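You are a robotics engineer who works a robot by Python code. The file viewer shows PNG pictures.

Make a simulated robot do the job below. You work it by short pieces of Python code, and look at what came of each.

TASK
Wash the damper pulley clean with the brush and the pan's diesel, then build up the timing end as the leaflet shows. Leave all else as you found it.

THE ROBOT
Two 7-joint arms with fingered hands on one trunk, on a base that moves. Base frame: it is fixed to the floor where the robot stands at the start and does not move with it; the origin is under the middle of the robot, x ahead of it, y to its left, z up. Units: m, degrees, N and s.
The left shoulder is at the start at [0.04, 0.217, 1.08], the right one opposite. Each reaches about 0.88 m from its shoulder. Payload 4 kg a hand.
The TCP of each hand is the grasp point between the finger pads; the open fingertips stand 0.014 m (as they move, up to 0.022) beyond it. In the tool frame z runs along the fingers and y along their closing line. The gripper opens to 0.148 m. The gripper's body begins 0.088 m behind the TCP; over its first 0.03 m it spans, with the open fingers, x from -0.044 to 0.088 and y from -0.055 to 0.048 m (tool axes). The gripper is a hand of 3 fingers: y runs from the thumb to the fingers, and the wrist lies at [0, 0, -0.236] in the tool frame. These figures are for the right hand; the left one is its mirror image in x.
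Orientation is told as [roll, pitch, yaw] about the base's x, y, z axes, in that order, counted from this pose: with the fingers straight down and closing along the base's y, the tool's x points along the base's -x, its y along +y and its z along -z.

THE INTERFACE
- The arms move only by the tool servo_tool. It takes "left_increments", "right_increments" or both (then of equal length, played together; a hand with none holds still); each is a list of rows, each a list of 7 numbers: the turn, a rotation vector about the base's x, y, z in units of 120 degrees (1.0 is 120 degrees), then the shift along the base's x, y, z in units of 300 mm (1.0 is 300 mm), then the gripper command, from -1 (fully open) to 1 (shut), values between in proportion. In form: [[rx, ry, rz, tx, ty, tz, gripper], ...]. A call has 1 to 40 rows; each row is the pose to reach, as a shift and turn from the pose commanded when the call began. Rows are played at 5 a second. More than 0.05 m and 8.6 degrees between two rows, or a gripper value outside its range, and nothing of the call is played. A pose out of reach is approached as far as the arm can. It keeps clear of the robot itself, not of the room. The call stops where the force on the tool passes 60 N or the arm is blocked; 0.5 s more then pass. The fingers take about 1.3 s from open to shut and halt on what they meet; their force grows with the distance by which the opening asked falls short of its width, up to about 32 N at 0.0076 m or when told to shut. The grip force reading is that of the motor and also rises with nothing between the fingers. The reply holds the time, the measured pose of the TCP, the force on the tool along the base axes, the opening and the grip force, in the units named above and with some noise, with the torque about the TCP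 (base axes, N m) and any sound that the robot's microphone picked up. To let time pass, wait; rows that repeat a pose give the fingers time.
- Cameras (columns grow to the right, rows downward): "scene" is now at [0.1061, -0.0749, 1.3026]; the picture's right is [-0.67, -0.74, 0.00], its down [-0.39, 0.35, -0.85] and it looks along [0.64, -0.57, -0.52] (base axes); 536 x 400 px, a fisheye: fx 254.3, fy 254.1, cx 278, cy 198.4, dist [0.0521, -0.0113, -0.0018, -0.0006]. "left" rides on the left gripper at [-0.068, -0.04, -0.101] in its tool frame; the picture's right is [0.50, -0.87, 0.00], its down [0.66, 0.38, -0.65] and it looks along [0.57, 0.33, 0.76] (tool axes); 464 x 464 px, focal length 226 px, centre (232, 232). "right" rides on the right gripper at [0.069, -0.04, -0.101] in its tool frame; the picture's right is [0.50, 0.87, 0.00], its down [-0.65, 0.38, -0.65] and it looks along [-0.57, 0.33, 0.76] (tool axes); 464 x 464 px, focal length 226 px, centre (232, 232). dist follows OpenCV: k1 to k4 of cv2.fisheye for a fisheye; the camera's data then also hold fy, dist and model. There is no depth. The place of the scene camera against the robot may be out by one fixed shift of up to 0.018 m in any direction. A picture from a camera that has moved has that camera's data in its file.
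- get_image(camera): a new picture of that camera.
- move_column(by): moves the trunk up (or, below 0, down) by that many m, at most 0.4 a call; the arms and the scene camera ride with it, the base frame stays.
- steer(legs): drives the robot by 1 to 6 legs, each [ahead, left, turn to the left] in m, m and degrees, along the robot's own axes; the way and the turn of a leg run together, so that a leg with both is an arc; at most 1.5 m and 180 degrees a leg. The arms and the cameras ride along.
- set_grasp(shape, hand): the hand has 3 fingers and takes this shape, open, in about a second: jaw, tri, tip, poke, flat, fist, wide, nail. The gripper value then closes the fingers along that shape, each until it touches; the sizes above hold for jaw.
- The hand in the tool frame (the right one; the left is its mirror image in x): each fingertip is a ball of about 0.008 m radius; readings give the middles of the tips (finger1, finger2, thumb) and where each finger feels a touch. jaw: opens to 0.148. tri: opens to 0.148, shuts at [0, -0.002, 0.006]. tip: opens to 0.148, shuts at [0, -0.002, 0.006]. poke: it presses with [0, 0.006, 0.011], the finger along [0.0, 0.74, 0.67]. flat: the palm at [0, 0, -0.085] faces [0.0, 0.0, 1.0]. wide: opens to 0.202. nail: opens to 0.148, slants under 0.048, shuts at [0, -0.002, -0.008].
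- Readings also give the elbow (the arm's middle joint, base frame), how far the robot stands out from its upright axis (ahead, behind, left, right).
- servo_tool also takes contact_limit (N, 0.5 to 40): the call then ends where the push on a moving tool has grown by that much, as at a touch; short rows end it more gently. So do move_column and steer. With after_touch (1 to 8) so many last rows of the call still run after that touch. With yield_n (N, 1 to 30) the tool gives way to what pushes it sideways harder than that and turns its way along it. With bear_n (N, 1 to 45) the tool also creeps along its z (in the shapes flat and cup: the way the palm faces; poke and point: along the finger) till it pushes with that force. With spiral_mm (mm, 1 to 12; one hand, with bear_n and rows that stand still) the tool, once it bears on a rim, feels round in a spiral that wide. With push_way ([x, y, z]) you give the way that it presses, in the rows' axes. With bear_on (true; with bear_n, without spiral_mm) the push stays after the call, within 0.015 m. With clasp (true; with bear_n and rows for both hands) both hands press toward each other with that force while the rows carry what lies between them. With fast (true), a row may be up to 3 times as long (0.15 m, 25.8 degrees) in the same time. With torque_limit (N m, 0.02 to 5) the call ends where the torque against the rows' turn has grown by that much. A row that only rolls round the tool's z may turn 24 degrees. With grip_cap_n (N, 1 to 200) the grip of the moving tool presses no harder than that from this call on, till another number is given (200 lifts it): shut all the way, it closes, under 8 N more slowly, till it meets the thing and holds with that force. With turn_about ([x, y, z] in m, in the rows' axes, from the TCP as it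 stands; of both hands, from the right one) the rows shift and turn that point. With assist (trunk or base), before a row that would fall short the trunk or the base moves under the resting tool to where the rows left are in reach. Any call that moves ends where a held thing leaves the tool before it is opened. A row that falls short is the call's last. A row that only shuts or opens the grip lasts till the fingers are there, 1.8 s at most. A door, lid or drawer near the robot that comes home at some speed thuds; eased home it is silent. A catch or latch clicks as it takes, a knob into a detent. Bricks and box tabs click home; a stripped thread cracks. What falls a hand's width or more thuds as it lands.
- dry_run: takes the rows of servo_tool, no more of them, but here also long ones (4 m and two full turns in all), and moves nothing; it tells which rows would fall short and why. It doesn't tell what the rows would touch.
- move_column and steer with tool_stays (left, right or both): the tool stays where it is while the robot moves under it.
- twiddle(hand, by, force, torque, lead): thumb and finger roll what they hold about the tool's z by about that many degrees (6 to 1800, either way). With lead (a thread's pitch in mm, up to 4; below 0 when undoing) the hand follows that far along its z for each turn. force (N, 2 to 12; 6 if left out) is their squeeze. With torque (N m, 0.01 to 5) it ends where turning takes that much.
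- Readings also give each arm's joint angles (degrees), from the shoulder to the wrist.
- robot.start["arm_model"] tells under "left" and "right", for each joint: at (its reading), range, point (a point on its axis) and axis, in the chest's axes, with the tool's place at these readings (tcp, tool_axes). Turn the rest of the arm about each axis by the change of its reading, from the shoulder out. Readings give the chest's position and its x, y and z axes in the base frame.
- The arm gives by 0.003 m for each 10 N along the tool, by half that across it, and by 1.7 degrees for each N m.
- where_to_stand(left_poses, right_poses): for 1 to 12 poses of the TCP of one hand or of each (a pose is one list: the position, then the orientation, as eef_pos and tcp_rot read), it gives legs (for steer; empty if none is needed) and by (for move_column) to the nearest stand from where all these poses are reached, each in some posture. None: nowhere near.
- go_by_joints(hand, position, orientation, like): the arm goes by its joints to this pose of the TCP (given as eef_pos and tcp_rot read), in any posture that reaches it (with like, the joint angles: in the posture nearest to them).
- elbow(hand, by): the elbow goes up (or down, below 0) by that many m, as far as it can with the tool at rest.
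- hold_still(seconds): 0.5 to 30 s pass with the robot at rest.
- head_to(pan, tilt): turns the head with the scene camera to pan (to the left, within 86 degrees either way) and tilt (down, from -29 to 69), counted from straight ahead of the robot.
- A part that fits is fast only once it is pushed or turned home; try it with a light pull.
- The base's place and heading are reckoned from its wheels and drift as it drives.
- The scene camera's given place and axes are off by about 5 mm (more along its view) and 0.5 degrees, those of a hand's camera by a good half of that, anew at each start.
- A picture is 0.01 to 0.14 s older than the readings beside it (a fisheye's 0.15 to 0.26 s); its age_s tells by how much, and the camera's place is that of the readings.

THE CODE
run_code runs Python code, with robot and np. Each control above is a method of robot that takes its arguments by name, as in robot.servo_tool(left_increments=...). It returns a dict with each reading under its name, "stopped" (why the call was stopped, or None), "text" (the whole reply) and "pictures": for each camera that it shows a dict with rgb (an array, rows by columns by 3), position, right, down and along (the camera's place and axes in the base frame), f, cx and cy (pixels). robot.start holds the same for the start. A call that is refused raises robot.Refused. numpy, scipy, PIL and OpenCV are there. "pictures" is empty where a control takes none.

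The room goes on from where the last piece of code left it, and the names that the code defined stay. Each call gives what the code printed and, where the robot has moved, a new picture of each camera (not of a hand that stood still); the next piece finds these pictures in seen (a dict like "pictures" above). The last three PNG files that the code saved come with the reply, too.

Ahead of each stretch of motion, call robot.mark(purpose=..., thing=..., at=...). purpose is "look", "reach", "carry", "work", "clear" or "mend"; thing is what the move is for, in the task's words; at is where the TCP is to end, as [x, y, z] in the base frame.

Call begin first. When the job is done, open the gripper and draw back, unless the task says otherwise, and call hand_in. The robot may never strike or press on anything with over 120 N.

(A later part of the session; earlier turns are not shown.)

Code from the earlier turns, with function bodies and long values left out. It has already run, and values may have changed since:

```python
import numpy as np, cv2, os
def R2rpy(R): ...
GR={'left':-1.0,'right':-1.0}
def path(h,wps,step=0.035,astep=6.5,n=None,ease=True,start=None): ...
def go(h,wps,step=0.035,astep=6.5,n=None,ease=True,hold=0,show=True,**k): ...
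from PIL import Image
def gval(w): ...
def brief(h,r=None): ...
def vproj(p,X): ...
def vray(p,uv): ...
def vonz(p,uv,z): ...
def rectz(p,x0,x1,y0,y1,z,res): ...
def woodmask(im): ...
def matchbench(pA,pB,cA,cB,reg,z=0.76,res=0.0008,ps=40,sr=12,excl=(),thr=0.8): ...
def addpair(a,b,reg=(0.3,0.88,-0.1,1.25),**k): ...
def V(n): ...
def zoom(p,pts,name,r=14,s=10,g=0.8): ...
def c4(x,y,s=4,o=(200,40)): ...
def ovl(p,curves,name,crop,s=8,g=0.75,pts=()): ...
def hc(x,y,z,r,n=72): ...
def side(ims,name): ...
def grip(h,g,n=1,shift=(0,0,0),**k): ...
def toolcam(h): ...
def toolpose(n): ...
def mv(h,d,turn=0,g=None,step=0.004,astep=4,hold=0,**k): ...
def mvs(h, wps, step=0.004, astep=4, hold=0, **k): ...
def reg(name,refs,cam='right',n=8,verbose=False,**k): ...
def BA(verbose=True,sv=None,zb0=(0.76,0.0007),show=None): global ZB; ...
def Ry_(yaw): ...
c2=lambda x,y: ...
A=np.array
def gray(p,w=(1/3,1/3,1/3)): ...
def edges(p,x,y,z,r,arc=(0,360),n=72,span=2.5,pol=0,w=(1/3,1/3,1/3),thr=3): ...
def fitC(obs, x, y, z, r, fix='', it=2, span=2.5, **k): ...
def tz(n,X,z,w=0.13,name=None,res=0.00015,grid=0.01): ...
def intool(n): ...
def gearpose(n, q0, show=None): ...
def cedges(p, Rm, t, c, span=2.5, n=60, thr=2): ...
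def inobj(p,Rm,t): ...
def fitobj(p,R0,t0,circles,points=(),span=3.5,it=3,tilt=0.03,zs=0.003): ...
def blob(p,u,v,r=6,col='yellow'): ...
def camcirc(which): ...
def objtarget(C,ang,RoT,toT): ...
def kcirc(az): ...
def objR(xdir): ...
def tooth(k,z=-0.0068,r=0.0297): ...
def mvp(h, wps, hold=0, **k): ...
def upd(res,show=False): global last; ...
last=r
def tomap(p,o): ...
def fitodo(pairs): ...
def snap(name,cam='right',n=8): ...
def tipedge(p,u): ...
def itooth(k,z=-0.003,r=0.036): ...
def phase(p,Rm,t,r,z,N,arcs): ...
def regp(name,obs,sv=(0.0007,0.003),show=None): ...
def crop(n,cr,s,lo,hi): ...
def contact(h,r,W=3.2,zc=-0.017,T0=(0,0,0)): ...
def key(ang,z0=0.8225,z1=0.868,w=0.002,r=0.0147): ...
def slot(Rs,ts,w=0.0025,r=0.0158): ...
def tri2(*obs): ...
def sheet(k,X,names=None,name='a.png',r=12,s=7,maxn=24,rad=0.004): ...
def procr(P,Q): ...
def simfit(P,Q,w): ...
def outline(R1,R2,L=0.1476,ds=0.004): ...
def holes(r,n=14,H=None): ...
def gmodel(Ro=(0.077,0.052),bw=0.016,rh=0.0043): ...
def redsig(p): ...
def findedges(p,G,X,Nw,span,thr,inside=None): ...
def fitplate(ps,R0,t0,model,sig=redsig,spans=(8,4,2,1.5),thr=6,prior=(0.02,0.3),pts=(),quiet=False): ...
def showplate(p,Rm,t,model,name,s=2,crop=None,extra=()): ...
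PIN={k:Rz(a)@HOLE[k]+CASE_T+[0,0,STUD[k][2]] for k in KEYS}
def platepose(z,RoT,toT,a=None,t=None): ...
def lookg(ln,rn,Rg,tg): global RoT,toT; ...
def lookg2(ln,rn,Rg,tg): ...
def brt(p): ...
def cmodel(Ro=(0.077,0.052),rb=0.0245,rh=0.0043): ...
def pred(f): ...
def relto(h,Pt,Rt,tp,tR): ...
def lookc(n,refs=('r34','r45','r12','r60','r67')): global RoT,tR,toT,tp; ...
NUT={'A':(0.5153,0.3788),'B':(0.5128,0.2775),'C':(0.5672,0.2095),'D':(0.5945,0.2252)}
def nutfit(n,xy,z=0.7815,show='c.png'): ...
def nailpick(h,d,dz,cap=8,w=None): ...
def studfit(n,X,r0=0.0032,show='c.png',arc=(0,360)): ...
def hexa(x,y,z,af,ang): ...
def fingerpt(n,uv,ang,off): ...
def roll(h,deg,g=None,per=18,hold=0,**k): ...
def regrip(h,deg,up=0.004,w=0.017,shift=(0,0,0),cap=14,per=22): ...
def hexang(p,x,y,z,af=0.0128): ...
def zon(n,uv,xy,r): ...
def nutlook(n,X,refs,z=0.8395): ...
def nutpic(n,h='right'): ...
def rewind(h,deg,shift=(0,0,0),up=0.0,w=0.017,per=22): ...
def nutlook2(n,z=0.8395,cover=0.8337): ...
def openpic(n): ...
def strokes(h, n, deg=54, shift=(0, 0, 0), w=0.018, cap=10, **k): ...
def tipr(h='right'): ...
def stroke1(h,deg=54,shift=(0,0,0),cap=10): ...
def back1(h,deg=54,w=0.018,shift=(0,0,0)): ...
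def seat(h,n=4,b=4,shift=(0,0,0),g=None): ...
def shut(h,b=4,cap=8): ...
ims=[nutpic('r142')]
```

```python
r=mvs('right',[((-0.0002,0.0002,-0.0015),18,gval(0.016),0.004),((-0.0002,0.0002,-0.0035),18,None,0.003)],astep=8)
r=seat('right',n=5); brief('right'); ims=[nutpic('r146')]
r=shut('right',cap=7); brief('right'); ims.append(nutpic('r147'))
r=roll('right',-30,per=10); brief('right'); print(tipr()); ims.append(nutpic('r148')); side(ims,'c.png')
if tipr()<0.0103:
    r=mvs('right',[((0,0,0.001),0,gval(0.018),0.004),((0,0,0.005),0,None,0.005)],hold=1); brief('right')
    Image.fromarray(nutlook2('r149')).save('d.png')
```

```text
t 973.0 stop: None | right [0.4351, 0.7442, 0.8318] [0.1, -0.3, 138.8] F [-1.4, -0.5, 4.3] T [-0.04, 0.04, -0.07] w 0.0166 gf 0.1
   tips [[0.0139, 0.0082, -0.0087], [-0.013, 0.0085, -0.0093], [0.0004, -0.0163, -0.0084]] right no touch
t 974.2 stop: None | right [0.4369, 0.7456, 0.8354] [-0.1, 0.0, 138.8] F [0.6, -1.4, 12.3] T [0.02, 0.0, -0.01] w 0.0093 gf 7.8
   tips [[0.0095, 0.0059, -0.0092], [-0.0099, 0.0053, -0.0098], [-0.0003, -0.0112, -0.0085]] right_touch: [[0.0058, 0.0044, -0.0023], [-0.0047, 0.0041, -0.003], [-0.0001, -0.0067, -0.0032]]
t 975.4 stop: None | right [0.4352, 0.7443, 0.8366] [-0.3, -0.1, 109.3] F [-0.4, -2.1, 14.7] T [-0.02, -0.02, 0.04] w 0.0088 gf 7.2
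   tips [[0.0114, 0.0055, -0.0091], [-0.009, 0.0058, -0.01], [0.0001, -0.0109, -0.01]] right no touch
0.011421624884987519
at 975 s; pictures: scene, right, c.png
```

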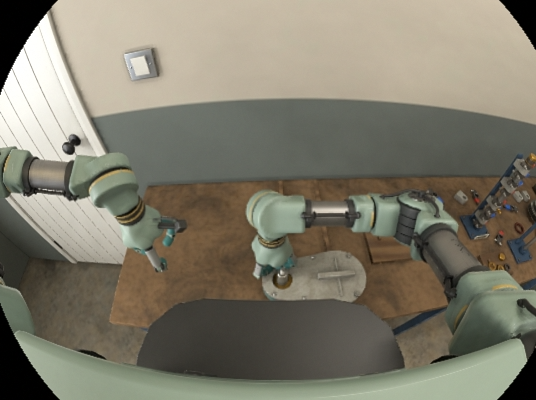

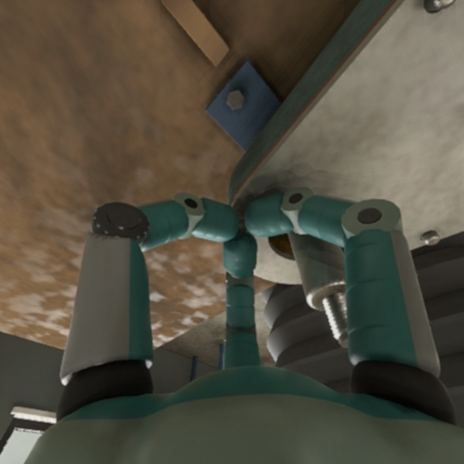

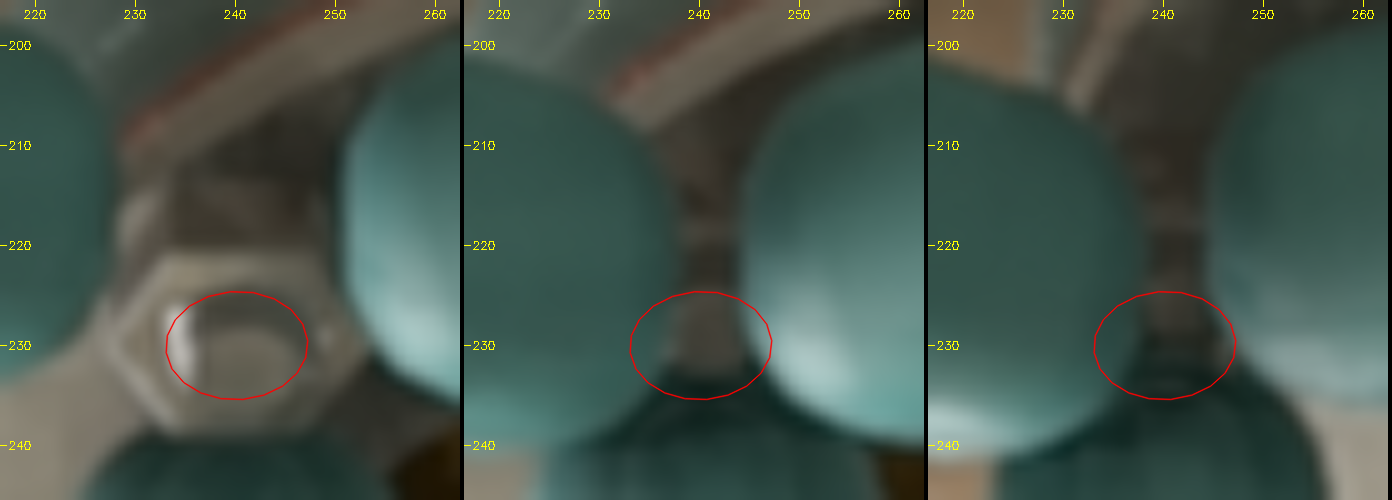

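```python
def lastroke(h,deg,back,cap=7,shift=(0,0,0),w=0.016):
    g=gval(w); s=A(shift,float)
    n=max(1,int(np.ceil(back/20)))
    rows=[[0,0,0,0,0,0.001/0.3,g],[0,0,0,s[0]/0.3,s[1]/0.3,0.004/0.3,g]]+[[0,0,back/120*(i+1)/n,s[0]/0.3,s[1]/0.3,0.004/0.3,g] for i in range(n)]+[[0,0,back/120,s[0]/0.3,s[1]/0.3,0.0015/0.3,g]]
    upd(robot.servo_tool(**{h+'_increments':rows})); GR[h]=g
    seat(h,n=4); a=nutpic('tmpa'); z0=last[h+'_eef_pos'][2]
    shut(h,cap=cap); t0=tipr(); f0=last[h+'_ft_force']
    r=roll(h,-deg,per=11); b=nutpic('tmpb')
    print(r['t'],r['stopped'],'seat z',z0,'tipr %.4f -> %.4f'%(t0,tipr()),f0,r[h+'_ft_force'],r[h+'_tcp_rot'][2],r[h+'_eef_pos'])
    return np.vstack([a[40:460],b[40:460]])
r=roll('right',-12,per=12); print(tipr(),last['right_tcp_rot'])
ims=[]
for i in range(3):
    ims.append(lastroke('right',54,54))
    if tipr()<0.0103: break
side(ims,'c.png')
```

```text
0.010696247704071552 [-0.5, 0.0, 97.4]
981.4 None seat z 0.8316 tipr 0.0118 -> 0.0105 [0.3, -2.3, 11.4] [0.3, 1.2, 12.9] 97.2 [0.4367, 0.7456, 0.8363]
986.9 None seat z 0.8325 tipr 0.0105 -> 0.0101 [6.7, 4.2, -0.4] [4.4, 0.8, 1.3] 96.8 [0.4389, 0.7439, 0.8302]
at 987 s; pictures: scene, right, c.png
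```

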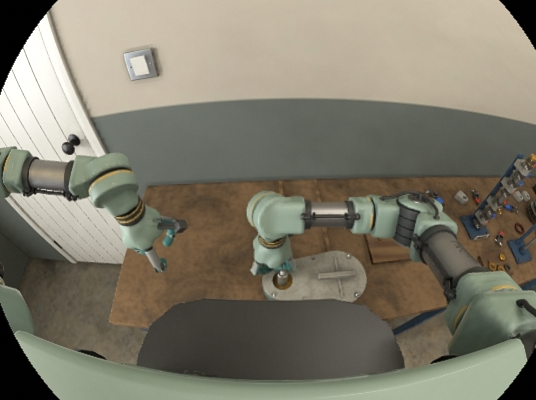

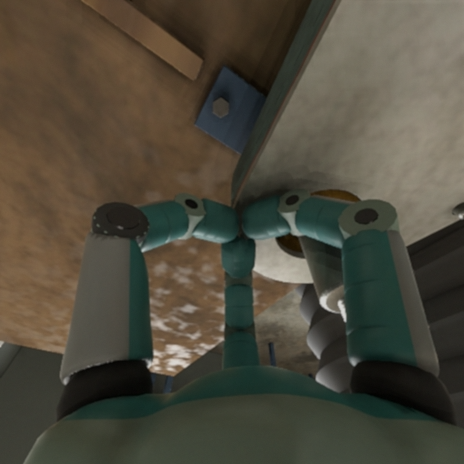

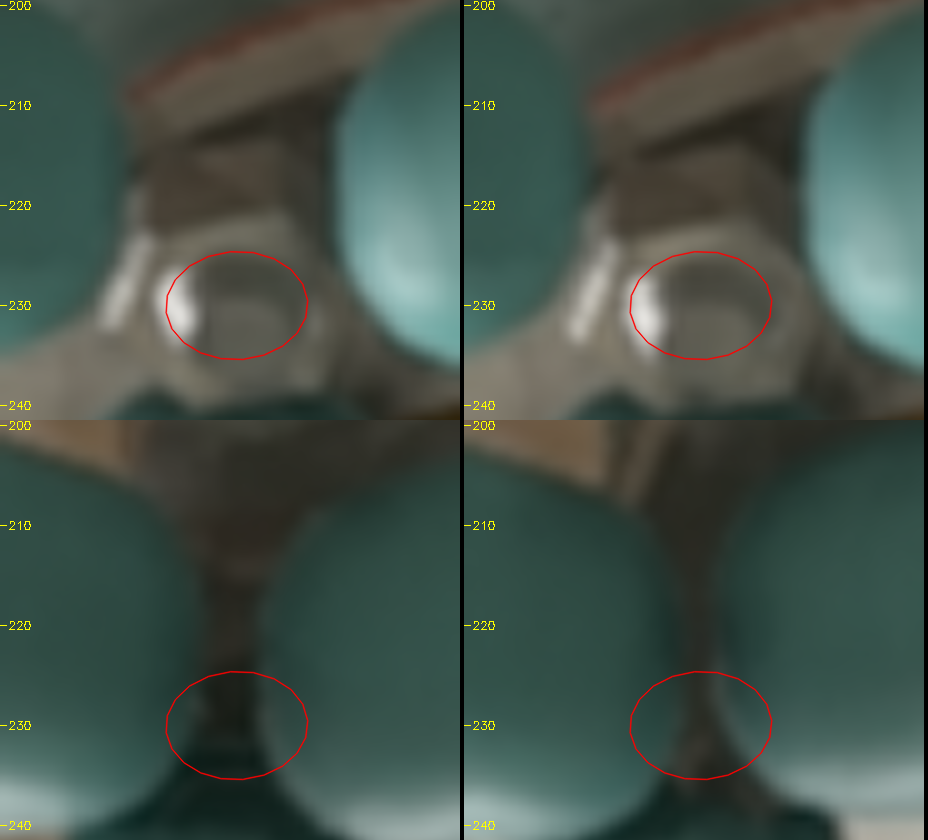

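```python
g=gval(0.0155)
rows=[[0,0,0,0,0,0.002/0.3,g],[0,0,0,-0.0004/0.3,0.0003/0.3,0.005/0.3,g]]+[[0,0,54/120*f,-0.0004/0.3,0.0003/0.3,0.005/0.3,g] for f in (0.4,0.8,1)]+[[0,0,54/120,-0.0004/0.3,0.0003/0.3,0.003/0.3,g]]
upd(robot.servo_tool(right_increments=rows)); GR['right']=g; brief('right')
Image.fromarray(np.hstack([crop('r141',(217,203,263,246),10,20,150),crop('tmpa',(217,203,263,246),10,20,150),openpic('r150')[:,:460]])).save('c.png')
```

```text
t 988.5 stop: None | right [0.4347, 0.7442, 0.8352] [0.2, -0.3, 150.7] F [0.1, -0.4, 0.7] T [0.01, 0.01, 0.03] w 0.0151 gf 0.0
   tips [[0.013, 0.0068, -0.0078], [-0.0143, 0.0078, -0.0083], [0.0004, -0.0152, -0.0083]] right no touch
at 989 s; pictures: scene, right, c.png
```

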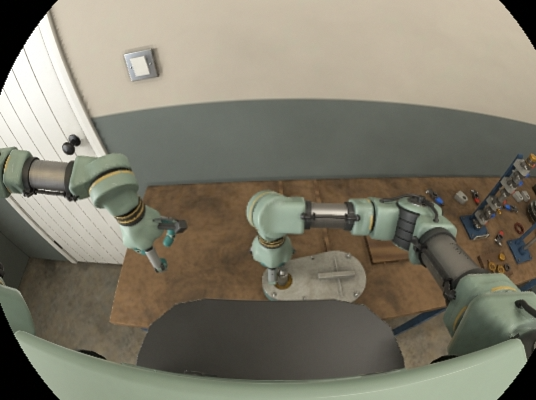

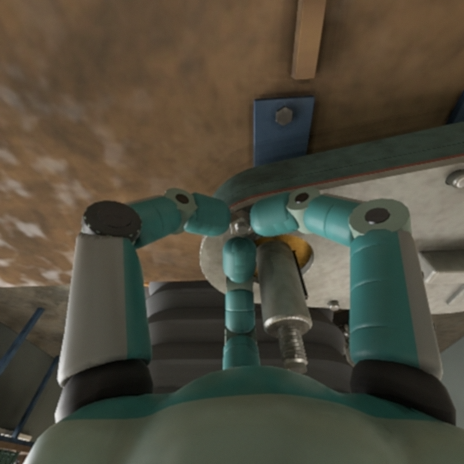

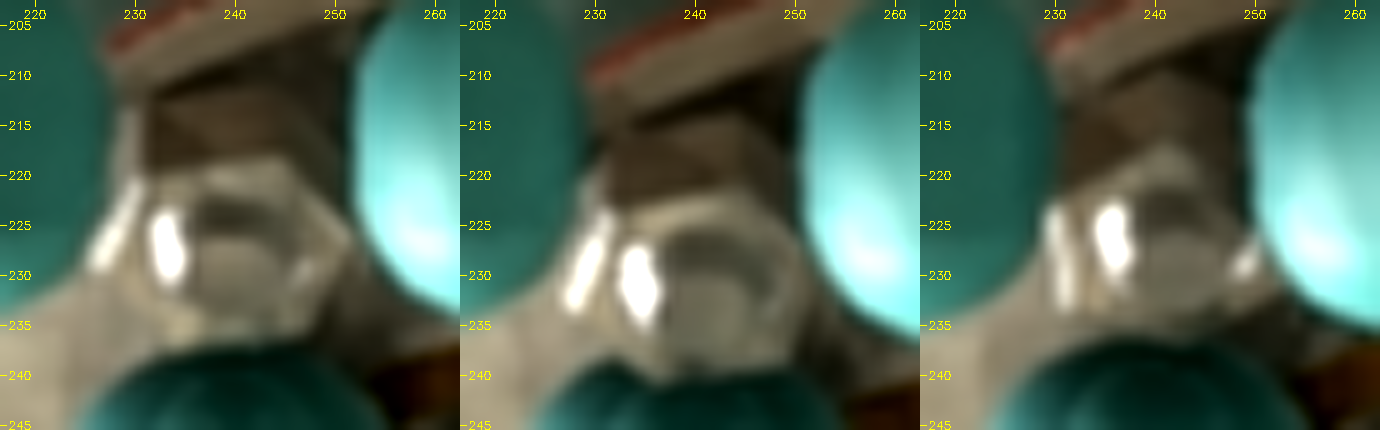

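```python
r=mvs('right',[((0.0003,-0.0006,0.0005),-27,None,0.004),((0.0003,-0.0006,-0.0012),-27,None,0.003)],astep=8)
r=seat('right',n=4,b=2.5); brief('right'); ims=[nutpic('r151')]
r=shut('right',b=3,cap=7); brief('right'); ims.append(nutpic('r152'))
r=roll('right',-27,per=9); brief('right'); print(tipr()); ims.append(nutpic('r153')); side(ims,'c.png')
r=mvs('right',[((0,0,0.001),0,gval(0.018),0.004),((0,0,0.007),10,None,0.005)],hold=1); brief('right')
Image.fromarray(nutlook2('r154')).save('d.png')
```

```text
t 990.9 stop: None | right [0.4359, 0.7455, 0.8327] [0.0, -0.3, 124.1] F [-1.7, 0.1, 4.4] T [-0.04, 0.06, 0.0] w 0.0156 gf 0.1
   tips [[0.0135, 0.0082, -0.0094], [-0.0143, 0.0078, -0.0083], [0.0004, -0.0152, -0.0083]] right_touch: [-, [-0.0103, 0.006, -0.0011], -]
t 992.2 stop: None | right [0.4363, 0.7443, 0.8347] [0.0, -0.3, 124.1] F [-2.4, -2.0, 12.6] T [0.01, -0.04, 0.08] w 0.0099 gf 7.2
   tips [[0.011, 0.0062, -0.0091], [-0.0074, 0.0044, -0.0101], [0.0002, -0.0124, -0.0097]] right no touch
t 993.4 stop: None | right [0.4352, 0.7452, 0.8368] [-0.1, -0.5, 96.9] F [-2.8, -1.2, 13.0] T [-0.01, 0.01, -0.03] w 0.0079 gf 7.2
   tips [[0.0077, 0.0053, -0.0113], [-0.0069, 0.0039, -0.0106], [-0.0001, -0.0106, -0.0106]] right_touch: [[0.0041, 0.0024, -0.0038], [-0.0032, 0.0019, -0.0042], [0.0007, -0.0049, -0.004]]
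0.009291368524077871
t 994.7 stop: None | right [0.4366, 0.7439, 0.8384] [0.2, -0.3, 107.2] F [-0.1, -0.7, 0.6] T [0.02, 0.01, 0.01] w 0.0175 gf 0.1
   tips [[0.0151, 0.0095, -0.0087], [-0.0151, 0.0082, -0.0088], [-0.0001, -0.0172, -0.0082]] right no touch
at 995 s; pictures: scene, right, c.png, d.png
```

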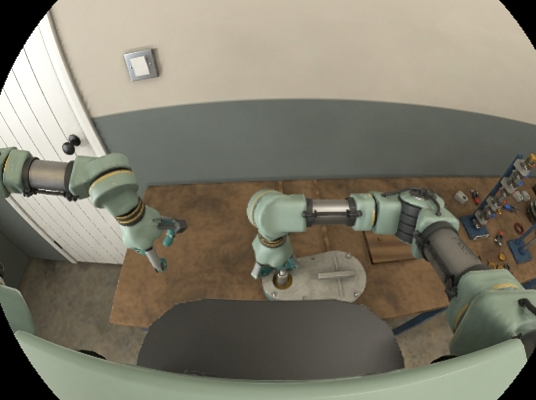

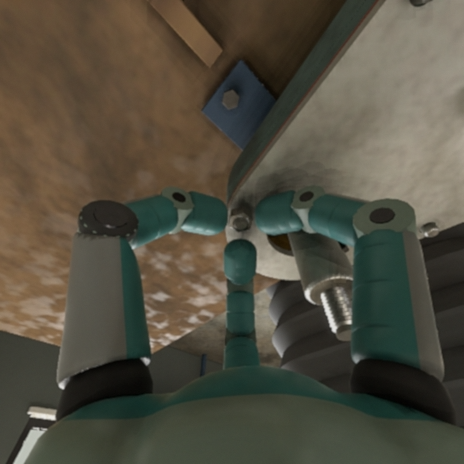

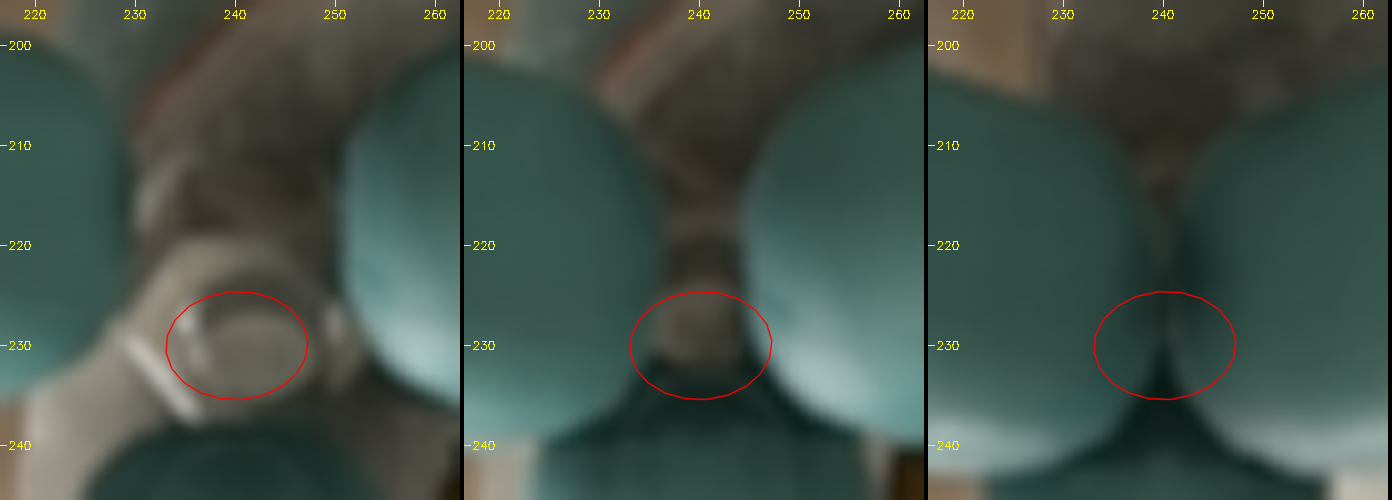

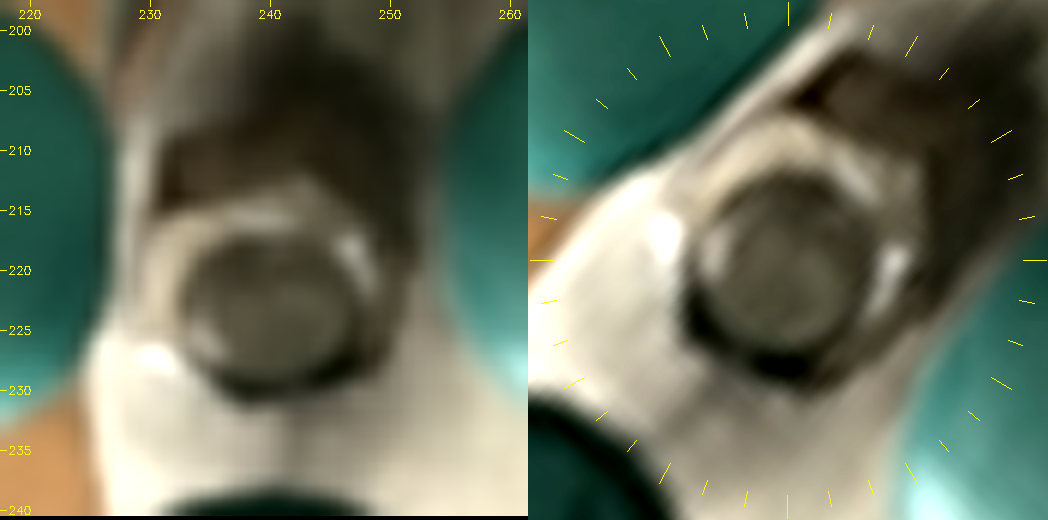

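```python
robot.mark(purpose='reach',thing='cover nut',at=[0.594,0.2245,0.775])
B=NUT['D']
wps=[((0.438,0.745,0.875),[0,0,120],gval(0.024)),((0.445,0.745,0.918),[0,0,120],None),((0.49,0.62,0.92),[0,0,100],None),((B[0]-0.008,B[1]+0.03,0.83),[0,0,53],None),((B[0]-0.0005,B[1]-0.001,0.805),[0,0,51],None),((B[0]-0.0005,B[1]-0.001,0.79),[0,0,51],None)]
t=robot.dry_run(right_increments=path('right',wps+[((B[0],B[1],0.772),None,None)],step=0.035,astep=7))['text'].split('\n')[0]; print(t)
if t.startswith('every'):
    r=go('right',wps,step=0.035,astep=7,show=False); brief('right'); print(last['right_joint angles'])
    tp,tR=reg('r155',['r127','r109','r35','r36','r37']); print(tp,R2rpy(tR))
    q=nutfit('r155',B)
```

```text
every row is in reach
t 1000.3 stop: None | right [0.5945, 0.2229, 0.7904] [-0.1, 0.2, 50.9] F [0.5, -0.3, 0.7] T [0.02, 0.01, 0.01] w 0.0225 gf 0.0
   tips [[0.0173, 0.0104, -0.0082], [-0.0172, 0.01, -0.0083], [-0.0002, -0.0206, -0.0087]] right no touch
[57.7, 44.8, -69.0, 38.9, 101.6, -83.7, -123.9]
r155 matches [67, 4, 61, 64, 63] corr mm [-0.45  0.09  1.82] deg [-0.02 -0.07  0.  ] rms 0.77
[0.5942 0.2252 0.7903] [-0.3061  0.2007 50.8335]
nut [0.5947 0.2264 0.7815 0.004 ] [63] 0.07 minus tool [0.4 1.1]
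at 1000 s; pictures: scene, right, c.png
```

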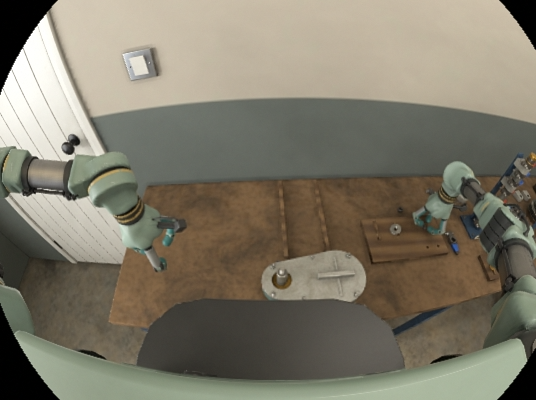

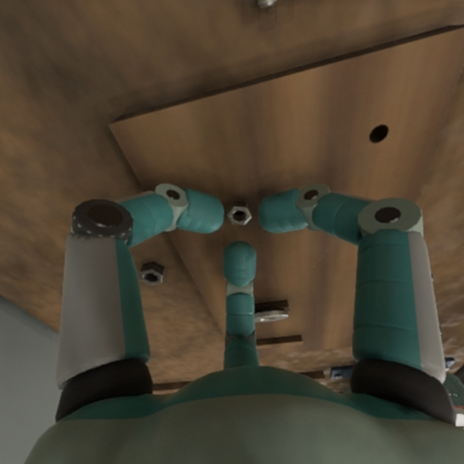

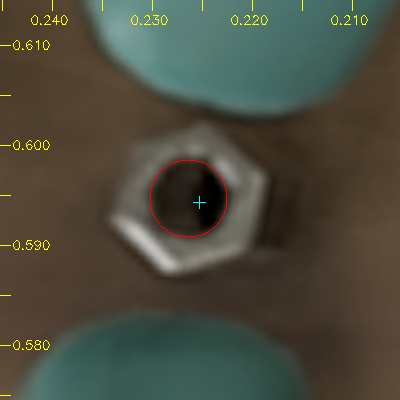

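```python
ok=nailpick('right',(0.0004,0.0011),0.0153)
X=PIN['stud2']; print(X)
if ok:
    robot.mark(purpose='carry',thing='cover nut',at=[0.360,0.739,0.842])
    r=mvs('right',[((0,0,0.016),0,None,0.008)]); brief('right'); Image.fromarray(nutpic('r156')).save('d.png')
    if r['right_gripper_width']>0.008:
        wps=[((0.575,0.27,0.85),[0,0,46],None),((0.41,0.62,0.92),[0,0,12],None),((X[0]+0.002,X[1]-0.006,0.922),[0,0,3.5],None),((X[0]-0.0004,X[1]-0.001,0.905),[0,0,3.5],None),((X[0]-0.0004,X[1]-0.001,0.853),[0,0,3.5],None)]
        t=robot.dry_run(right_increments=path('right',wps+[(None,[0,0,31],None),((X[0],X[1],0.832),None,None),(None,[0,0,-24],None)],step=0.04,astep=10))['text'].split('\n')[0]; print(t)
        if t.startswith('every'):
            r=go('right',wps,step=0.026,show=False); brief('right'); print(last['right_joint angles'])
            tp,tR=reg('r157',['r52','r55','r26','r45','r34']); print(tp,R2rpy(tR))
            q=studfit('r157',X)
```

```text
t 1002.0 stop: stopped in row 6 (right hand): the force on the tool changed by as much as was asked; the commanded pose now lies on the row's line, as far along as the tool got | right [0.5933, 0.2258, 0.7756] [-0.1, 0.1, 50.9] F [0.1, 0.4, 0.4] T [0.01, -0.04, -0.04] w 0.0238 gf 0.1
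   tips [[0.0173, 0.0104, -0.0082], [-0.0172, 0.01, -0.0083], [-0.0002, -0.0206, -0.0087]] right_touch: [-, -, [0.0, -0.0196, 0.0005]]
   | stopped in row 6 (right hand): the force on the tool changed by as much as was asked; the commanded pose now lies on the row's line, as far along as the tool got
t 1003.6 stop: None | right [0.5941, 0.2263, 0.7747] [-0.1, 0.2, 50.9] F [0.0, 0.0, 2.9] T [-0.01, 0.08, 0.01] w 0.0103 gf 8.7
   tips [[0.0108, 0.006, -0.0089], [-0.0106, 0.0059, -0.0088], [0.0004, -0.0119, -0.009]] right_touch: [[0.0059, 0.003, -0.007], [-0.005, 0.004, -0.0077], [0.0005, -0.0062, -0.0078]]
[0.3608 0.7397 0.842 ]
t 1004.5 stop: None | right [0.5929, 0.2263, 0.7886] [-0.2, 0.2, 50.9] F [0.5, 0.2, 0.1] T [0.03, -0.04, 0.03] w 0.0103 gf 7.9
   tips [[0.0108, 0.006, -0.0089], [-0.0106, 0.0059, -0.0088], [0.0004, -0.0119, -0.009]] right_touch: [[0.006, 0.0036, -0.0066], [-0.0047, 0.0047, -0.0063], [0.0002, -0.0057, -0.0069]]
every row is in reach
t 1011.4 stop: None | right [0.3604, 0.738, 0.8553] [-0.2, 0.0, 3.5] F [-0.5, -0.1, 0.4] T [0.0, -0.01, 0.02] w 0.0095 gf 8.1
   tips [[0.0108, 0.006, -0.0089], [-0.0106, 0.0059, -0.0088], [0.0004, -0.0119, -0.009]] right_touch: [[0.0063, 0.0023, -0.0026], [-0.0057, 0.0026, -0.0028], [-0.0002, -0.0059, -0.0045]]
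[66.4, 14.0, -100.3, 118.8, 95.9, -106.5, 48.6]
r157 matches [80, 80, 65, 80, 80] corr mm [ 1.22 -0.18 -0.14] deg [0.03 0.03 0.03] rms 0.27
[0.3628 0.7389 0.8544] [-0.2439  0.1259  3.5507]
stud [0.3603 0.7382 0.842  0.0032] [60] 0.24 map minus axis [-2.   0.8] fit minus axis [-2.5 -0.7]
at 1011 s; pictures: scene, right, d.png, c.png
```

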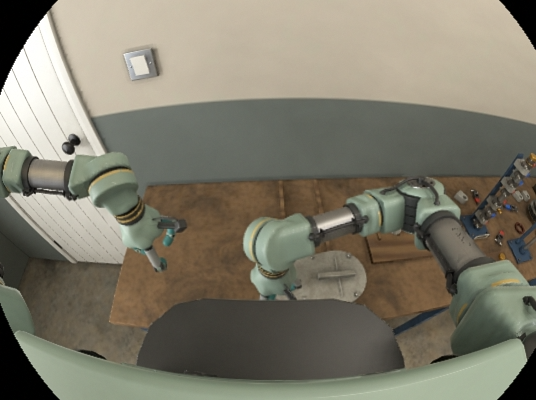

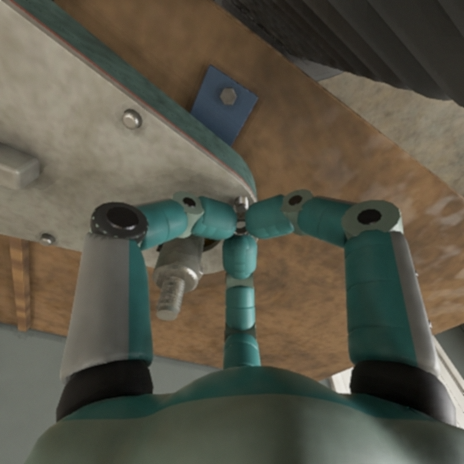

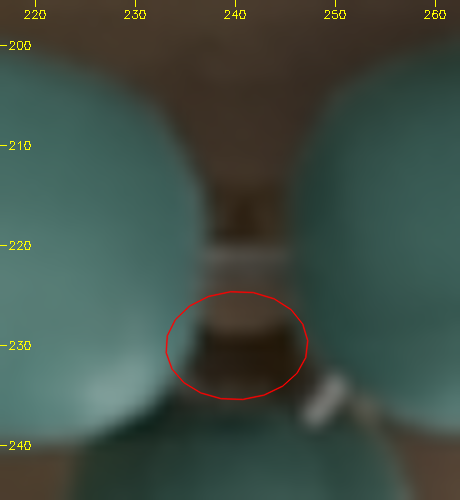

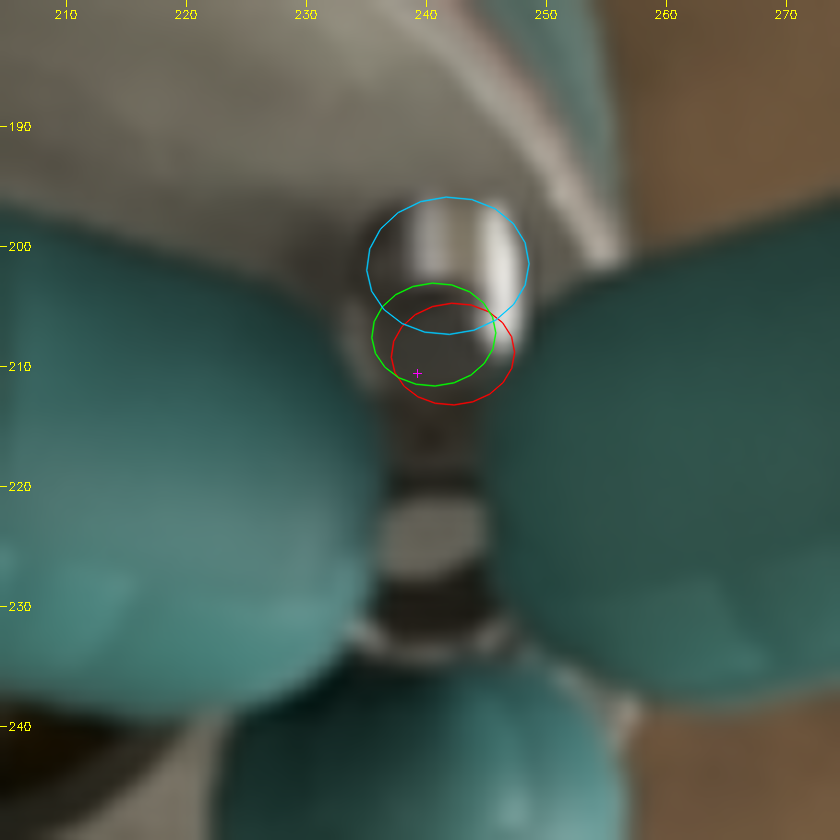

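```python
robot.mark(purpose='work',thing='cover nut',at=[0.3585,0.738,0.835])
r=mvs('right',[((-0.0019,0.0001,-0.007),26.5,None,0.004),((-0.0019,0.0001,-0.018),26.5,None,0.002)],astep=8,contact_limit=2.5); brief('right'); ims=[nutpic('r158')]
r=roll('right',-53,per=7,bear_n=3,hold=2,grip_cap_n=10); brief('right'); ims.append(nutpic('r159')); side(ims,'c.png')
```

```text
t 1013.8 stop: stopped in row 10 (right hand): the force on the tool changed by as much as was asked; the commanded pose now lies on the row's line, as far along as the tool got | right [0.3603, 0.7393, 0.8411] [-0.3, 0.1, 29.6] F [-0.6, -0.1, 0.9] T [0.02, 0.0, -0.02] w 0.0091 gf 7.6
   tips [[0.0099, 0.0053, -0.0092], [-0.0107, 0.0053, -0.0093], [0.0004, -0.0119, -0.009]] right_touch: [[0.0055, 0.0036, -0.0021], [-0.0067, 0.0021, -0.0014], [-0.0001, -0.0072, -0.0014]]
   | stopped in row 10 (right hand): the force on the tool changed by as much as was asked; the commanded pose now lies on the row's line, as far along as the tool got
t 1016.1 stop: None | right [0.3603, 0.739, 0.8407] [-0.2, -0.4, -23.3] F [1.9, 0.3, 3.4] T [0.0, -0.01, 0.01] w 0.0096 gf 10.5
   tips [[0.0112, 0.0054, -0.0087], [-0.0107, 0.0053, -0.0093], [0.0006, -0.011, -0.0082]] right_touch: [[0.0056, 0.0042, -0.0013], [-0.0064, 0.0022, -0.0022], [-0.0004, -0.0061, -0.0025]]
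at 1016 s; pictures: scene, right, c.png
```

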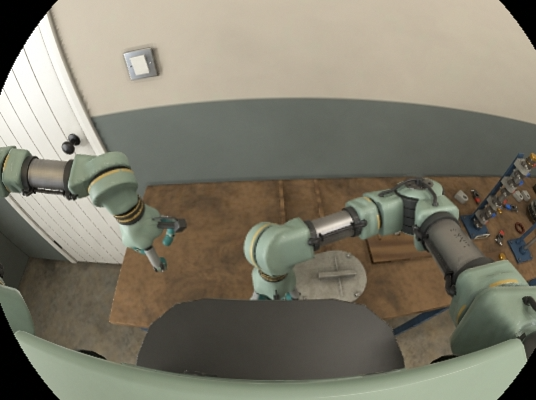

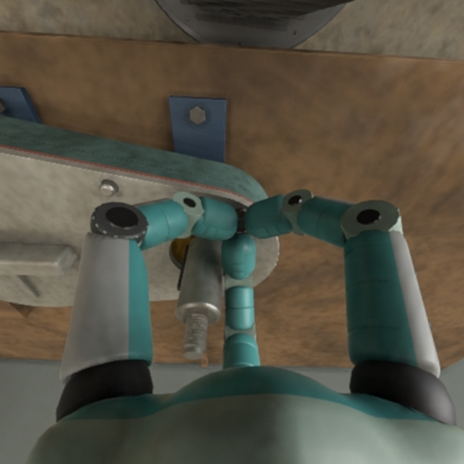

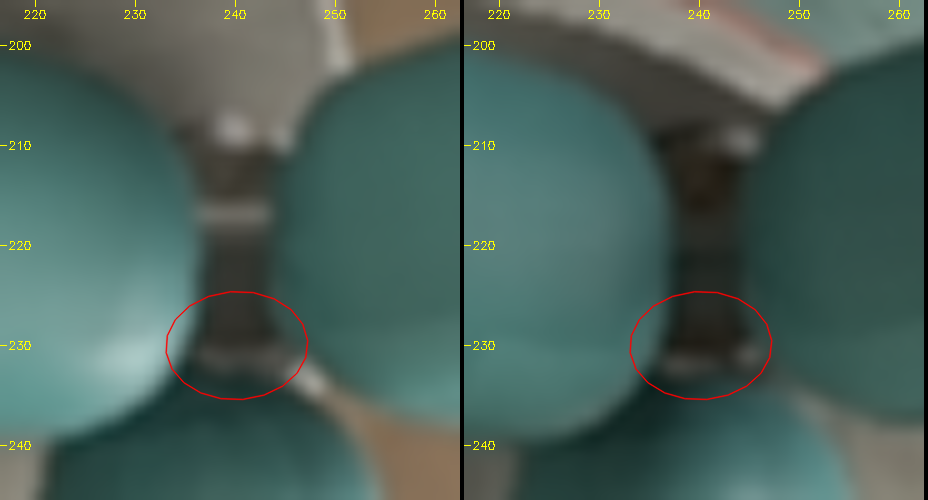

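```python
r=rewind('right',54,(0.0003,0,-0.0054),w=0.018,per=18); brief('right')
Image.fromarray(openpic('r160')).save('c.png')
```

```text
t 1018.4 stop: None | right [0.36, 0.7381, 0.8352] [-0.4, -0.1, 30.7] F [0.4, -0.5, 0.2] T [0.0, -0.01, -0.04] w 0.0183 gf 0.1
   tips [[0.0155, 0.0078, -0.0076], [-0.0144, 0.0081, -0.0075], [-0.0002, -0.0165, -0.0078]] right no touch
at 1018 s; pictures: scene, right, c.png
```

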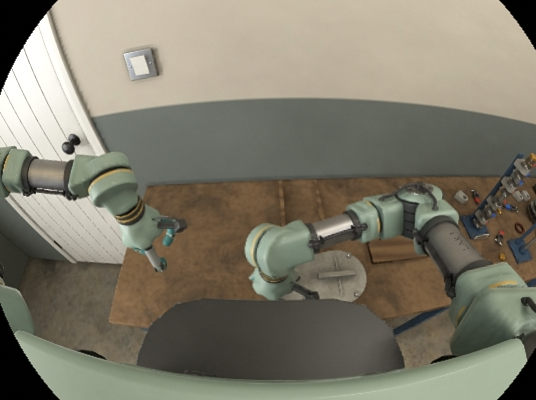

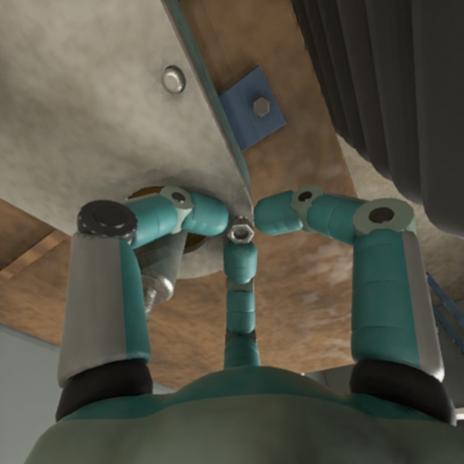

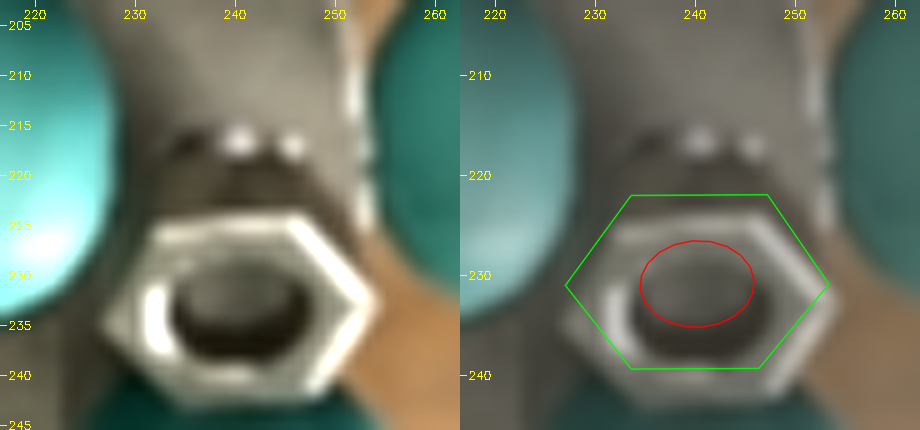

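```python
ims=[]
for i in range(5):
    r=strokes('right',4); print(r['t'],r['stopped'],r['right_eef_pos'],r['right_ft_force'],r['right_gripper_width'])
    ims.append(openpic('r%d'%(161+i))[:,:460])
    if r['stopped']: break
side(ims[-4:],'c.png')
```

```text
1031.4 None [0.3596, 0.738, 0.8351] [0.0, 0.4, 0.5] 0.0176
1044.4 None [0.3619, 0.7375, 0.8356] [0.2, -0.2, 0.2] 0.0171
1057.4 None [0.36, 0.7388, 0.835] [-0.8, -0.5, 0.6] 0.0171
1070.0 None [0.3598, 0.7391, 0.8351] [-0.6, 0.0, -0.4] 0.0177
1082.2 None [0.3585, 0.7373, 0.8349] [-0.9, -0.5, 0.8] 0.0175
at 1082 s; pictures: scene, c.png
```

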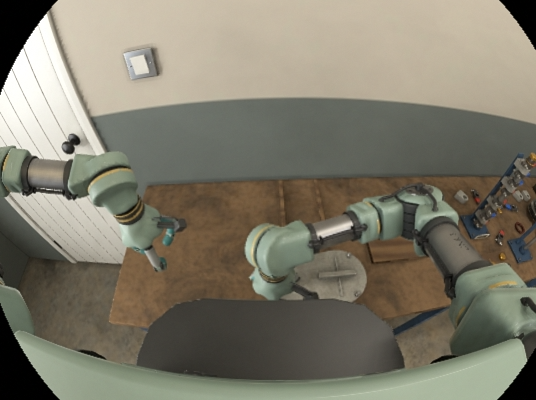

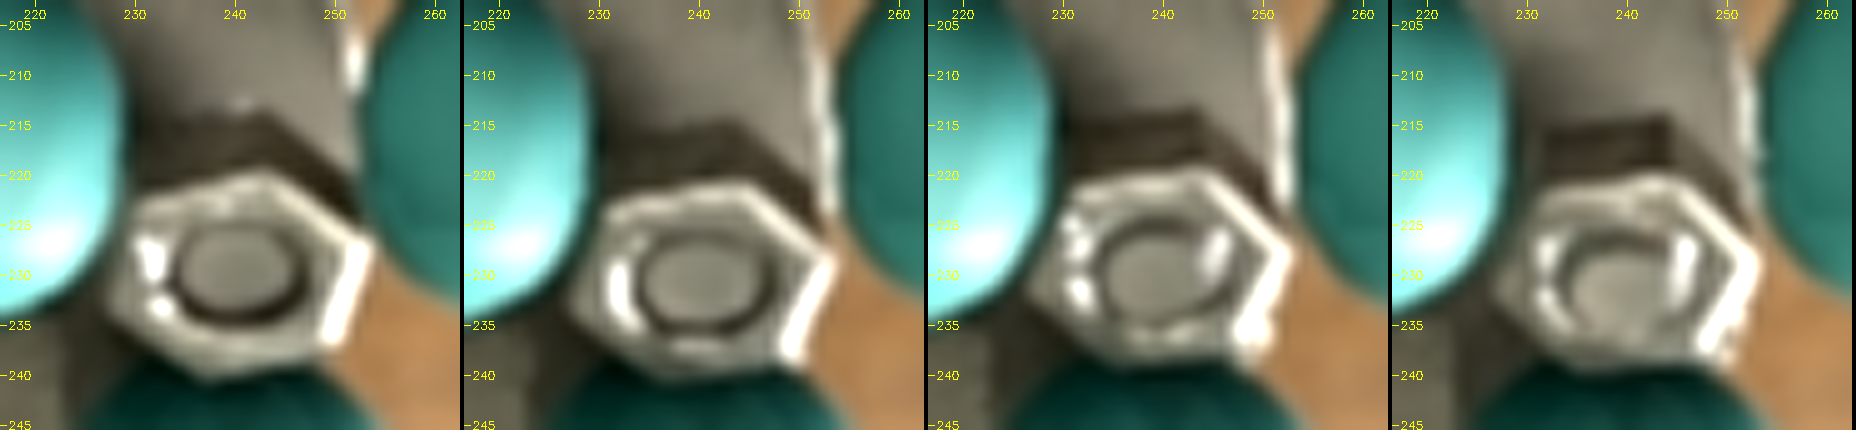

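```python
ims=[]; k=166
for i in range(7):
    r=stroke1('right',cap=8,shift=(0,0,-0.0004) if i==0 else (0,0,0)); tr=tipr(); print(i,r['t'],r['stopped'],r['right_eef_pos'],r['right_tcp_rot'][2],r['right_ft_force'],r['right_ft_torque'][2],r['right_gripper_width'],'tip r %.4f'%tr)
    ims.append(nutpic('r%d'%k)[::2,::2]); k+=1
    r_=r; r=back1('right')
    if r_['stopped'] or tr<0.0103: break
side(ims,'c.png'); Image.fromarray(np.hstack([crop('r165',(217,203,263,246),10,20,150),openpic('r175')[:,:460]])).save('d.png')
```

```text
0 1084.2 None [0.361, 0.7382, 0.8334] -23.0 [0.4, 0.6, 1.4] 0.01 0.0089 tip r 0.0122
1 1088.0 None [0.3609, 0.7386, 0.8333] -23.4 [0.8, 2.6, 0.2] 0.01 0.0106 tip r 0.0121
2 1092.2 None [0.3595, 0.7377, 0.8361] -23.1 [-0.5, 0.5, 3.6] 0.04 0.0096 tip r 0.0121
3 1096.4 stopped in row 5 (right hand): the held thing left the tool; the commanded pose is now the measured one [0.3614, 0.7395, 0.8367] -5.1 [0.9, 2.2, 1.0] 0.02 0.0071 tip r 0.0087
at 1098 s; pictures: scene, right, c.png, d.png
```

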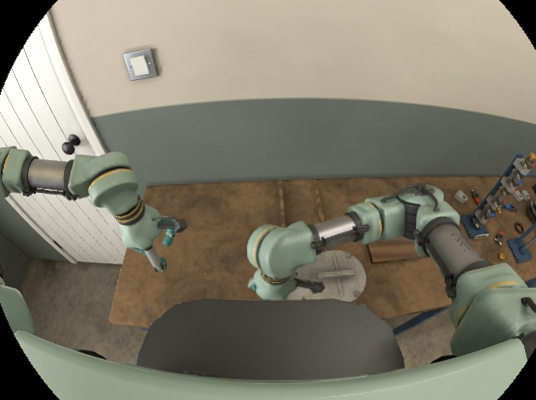

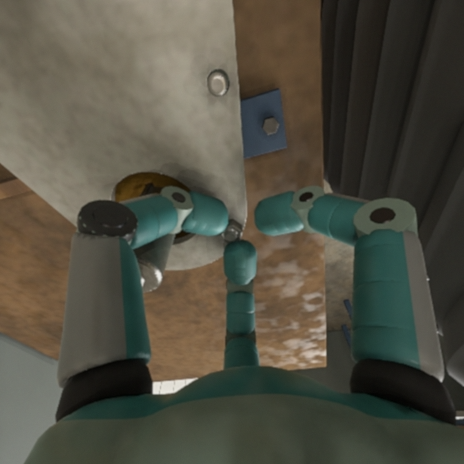

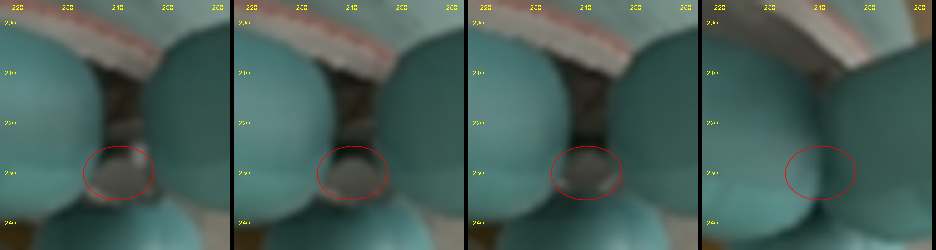

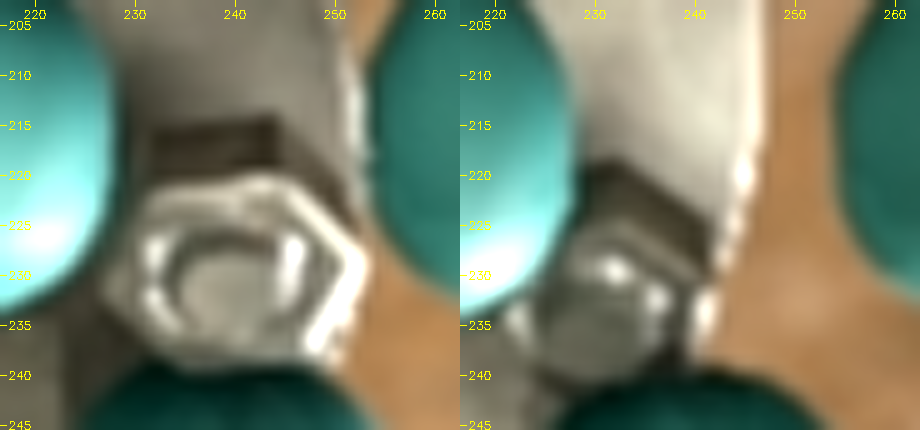

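```python
brief('right')
robot.mark(purpose='mend',thing='cover nut',at=[0.3605,0.7385,0.838])
r=mvs('right',[((0,0,0.002),-34,None,0.004)],astep=8,hold=1); brief('right')
Image.fromarray(nutlook2('r176')).save('d.png')
```

```text
t 1098.3 stop: None | right [0.3538, 0.7325, 0.8377] [-0.1, -0.4, 48.5] F [-7.5, -6.2, 0.8] T [0.24, -0.49, -0.31] w 0.0185 gf 0.1
   tips [[0.0148, 0.0084, -0.0076], [-0.0165, 0.0094, -0.0082], [0.0004, -0.0172, -0.0073]] right no touch
t 1099.9 stop: None | right [0.3601, 0.7383, 0.8389] [-0.3, -0.2, 15.6] F [0.1, -0.4, 0.2] T [-0.01, -0.01, 0.02] w 0.0179 gf 0.1
   tips [[0.0148, 0.0084, -0.0076], [-0.0146, 0.0079, -0.0078], [0.0004, -0.0172, -0.0073]] right no touch
at 1100 s; pictures: scene, right, d.png
```

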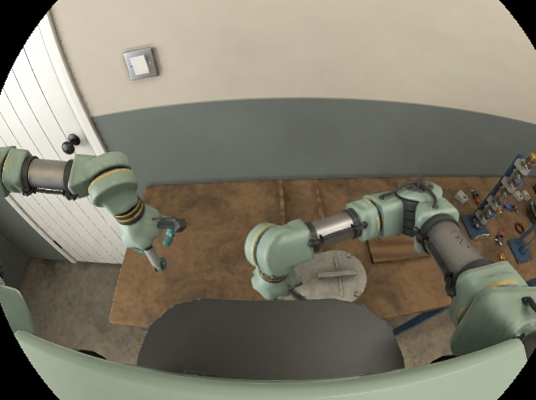

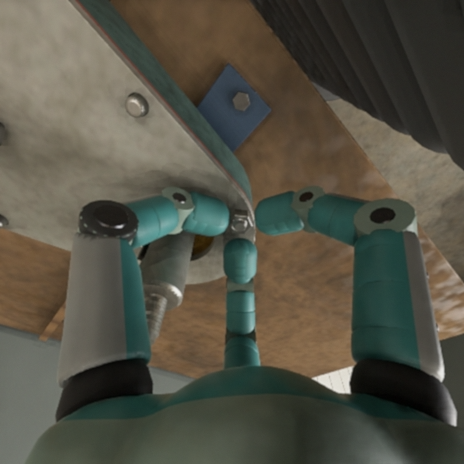

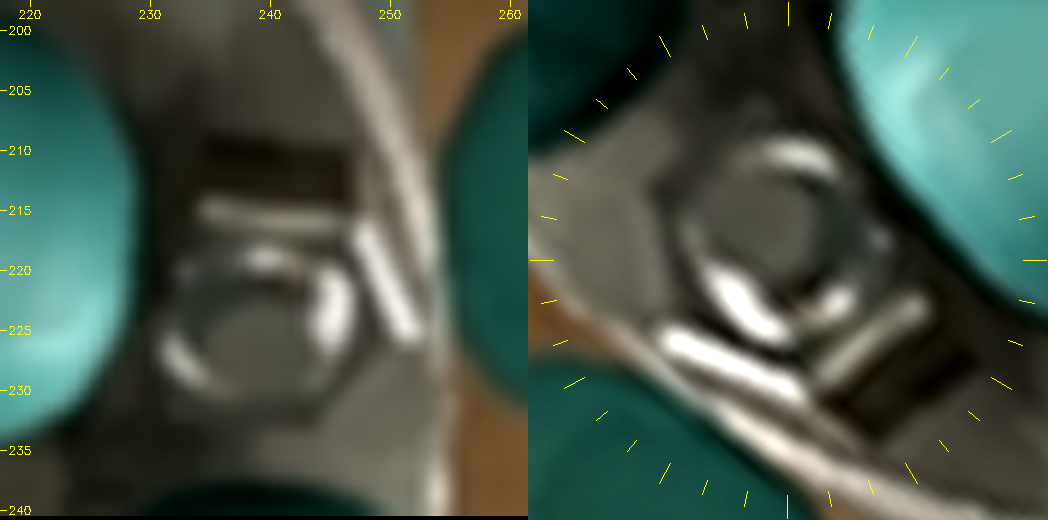

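```python
robot.mark(purpose='work',thing='cover nut',at=[0.3603,0.7383,0.834])
def teststroke(h,turn,deg,dz,shift=(0,0),k='x'):
    s=A([*shift,0.0])
    mvs(h,[(s,turn,gval(0.0155),0.004),(s+[0,0,dz],turn,None,0.003)],astep=8)
    seat(h,n=4,b=2.5); ims=[nutpic(k+'a')]; z0=last[h+'_eef_pos'][2]
    shut(h,b=3,cap=7); t0=tipr(); f0=last[h+'_ft_force']; ims.append(nutpic(k+'b'))
    r=roll(h,-deg,per=10); ims.append(nutpic(k+'c')); side(ims,'c.png')
    print(r['t'],r['stopped'],'seat z',z0,'tipr %.4f -> %.4f'%(t0,tipr()),f0,r[h+'_ft_force'],r[h+'_tcp_rot'][2],r[h+'_eef_pos'])
    mvs(h,[((0,0,0.001),0,gval(0.018),0.004),((0,0,0.007),0,None,0.006)],hold=1); brief(h)
    Image.fromarray(nutlook2(k+'d')).save('d.png')
teststroke('right',-7,31,-0.0032,(0.0002,-0.0002),'n4_1')
```

```text
1103.9 stopped in row 2 (right hand): the held thing left the tool; the commanded pose is now the measured one seat z 0.8332 tipr 0.0093 -> 0.0074 [-0.2, -2.9, 21.5] [-1.0, 1.0, 2.7] 7.5 [0.36, 0.7387, 0.8375]
t 1105.1 stop: None | right [0.3611, 0.7378, 0.8445] [-0.4, -0.2, 7.6] F [0.3, 0.7, 0.1] T [0.0, 0.02, 0.01] w 0.0173 gf 0.1
   tips [[0.0148, 0.0077, -0.0079], [-0.0144, 0.0086, -0.007], [0.0001, -0.0172, -0.0077]] right no touch
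at 1105 s; pictures: scene, right, c.png, d.png
```

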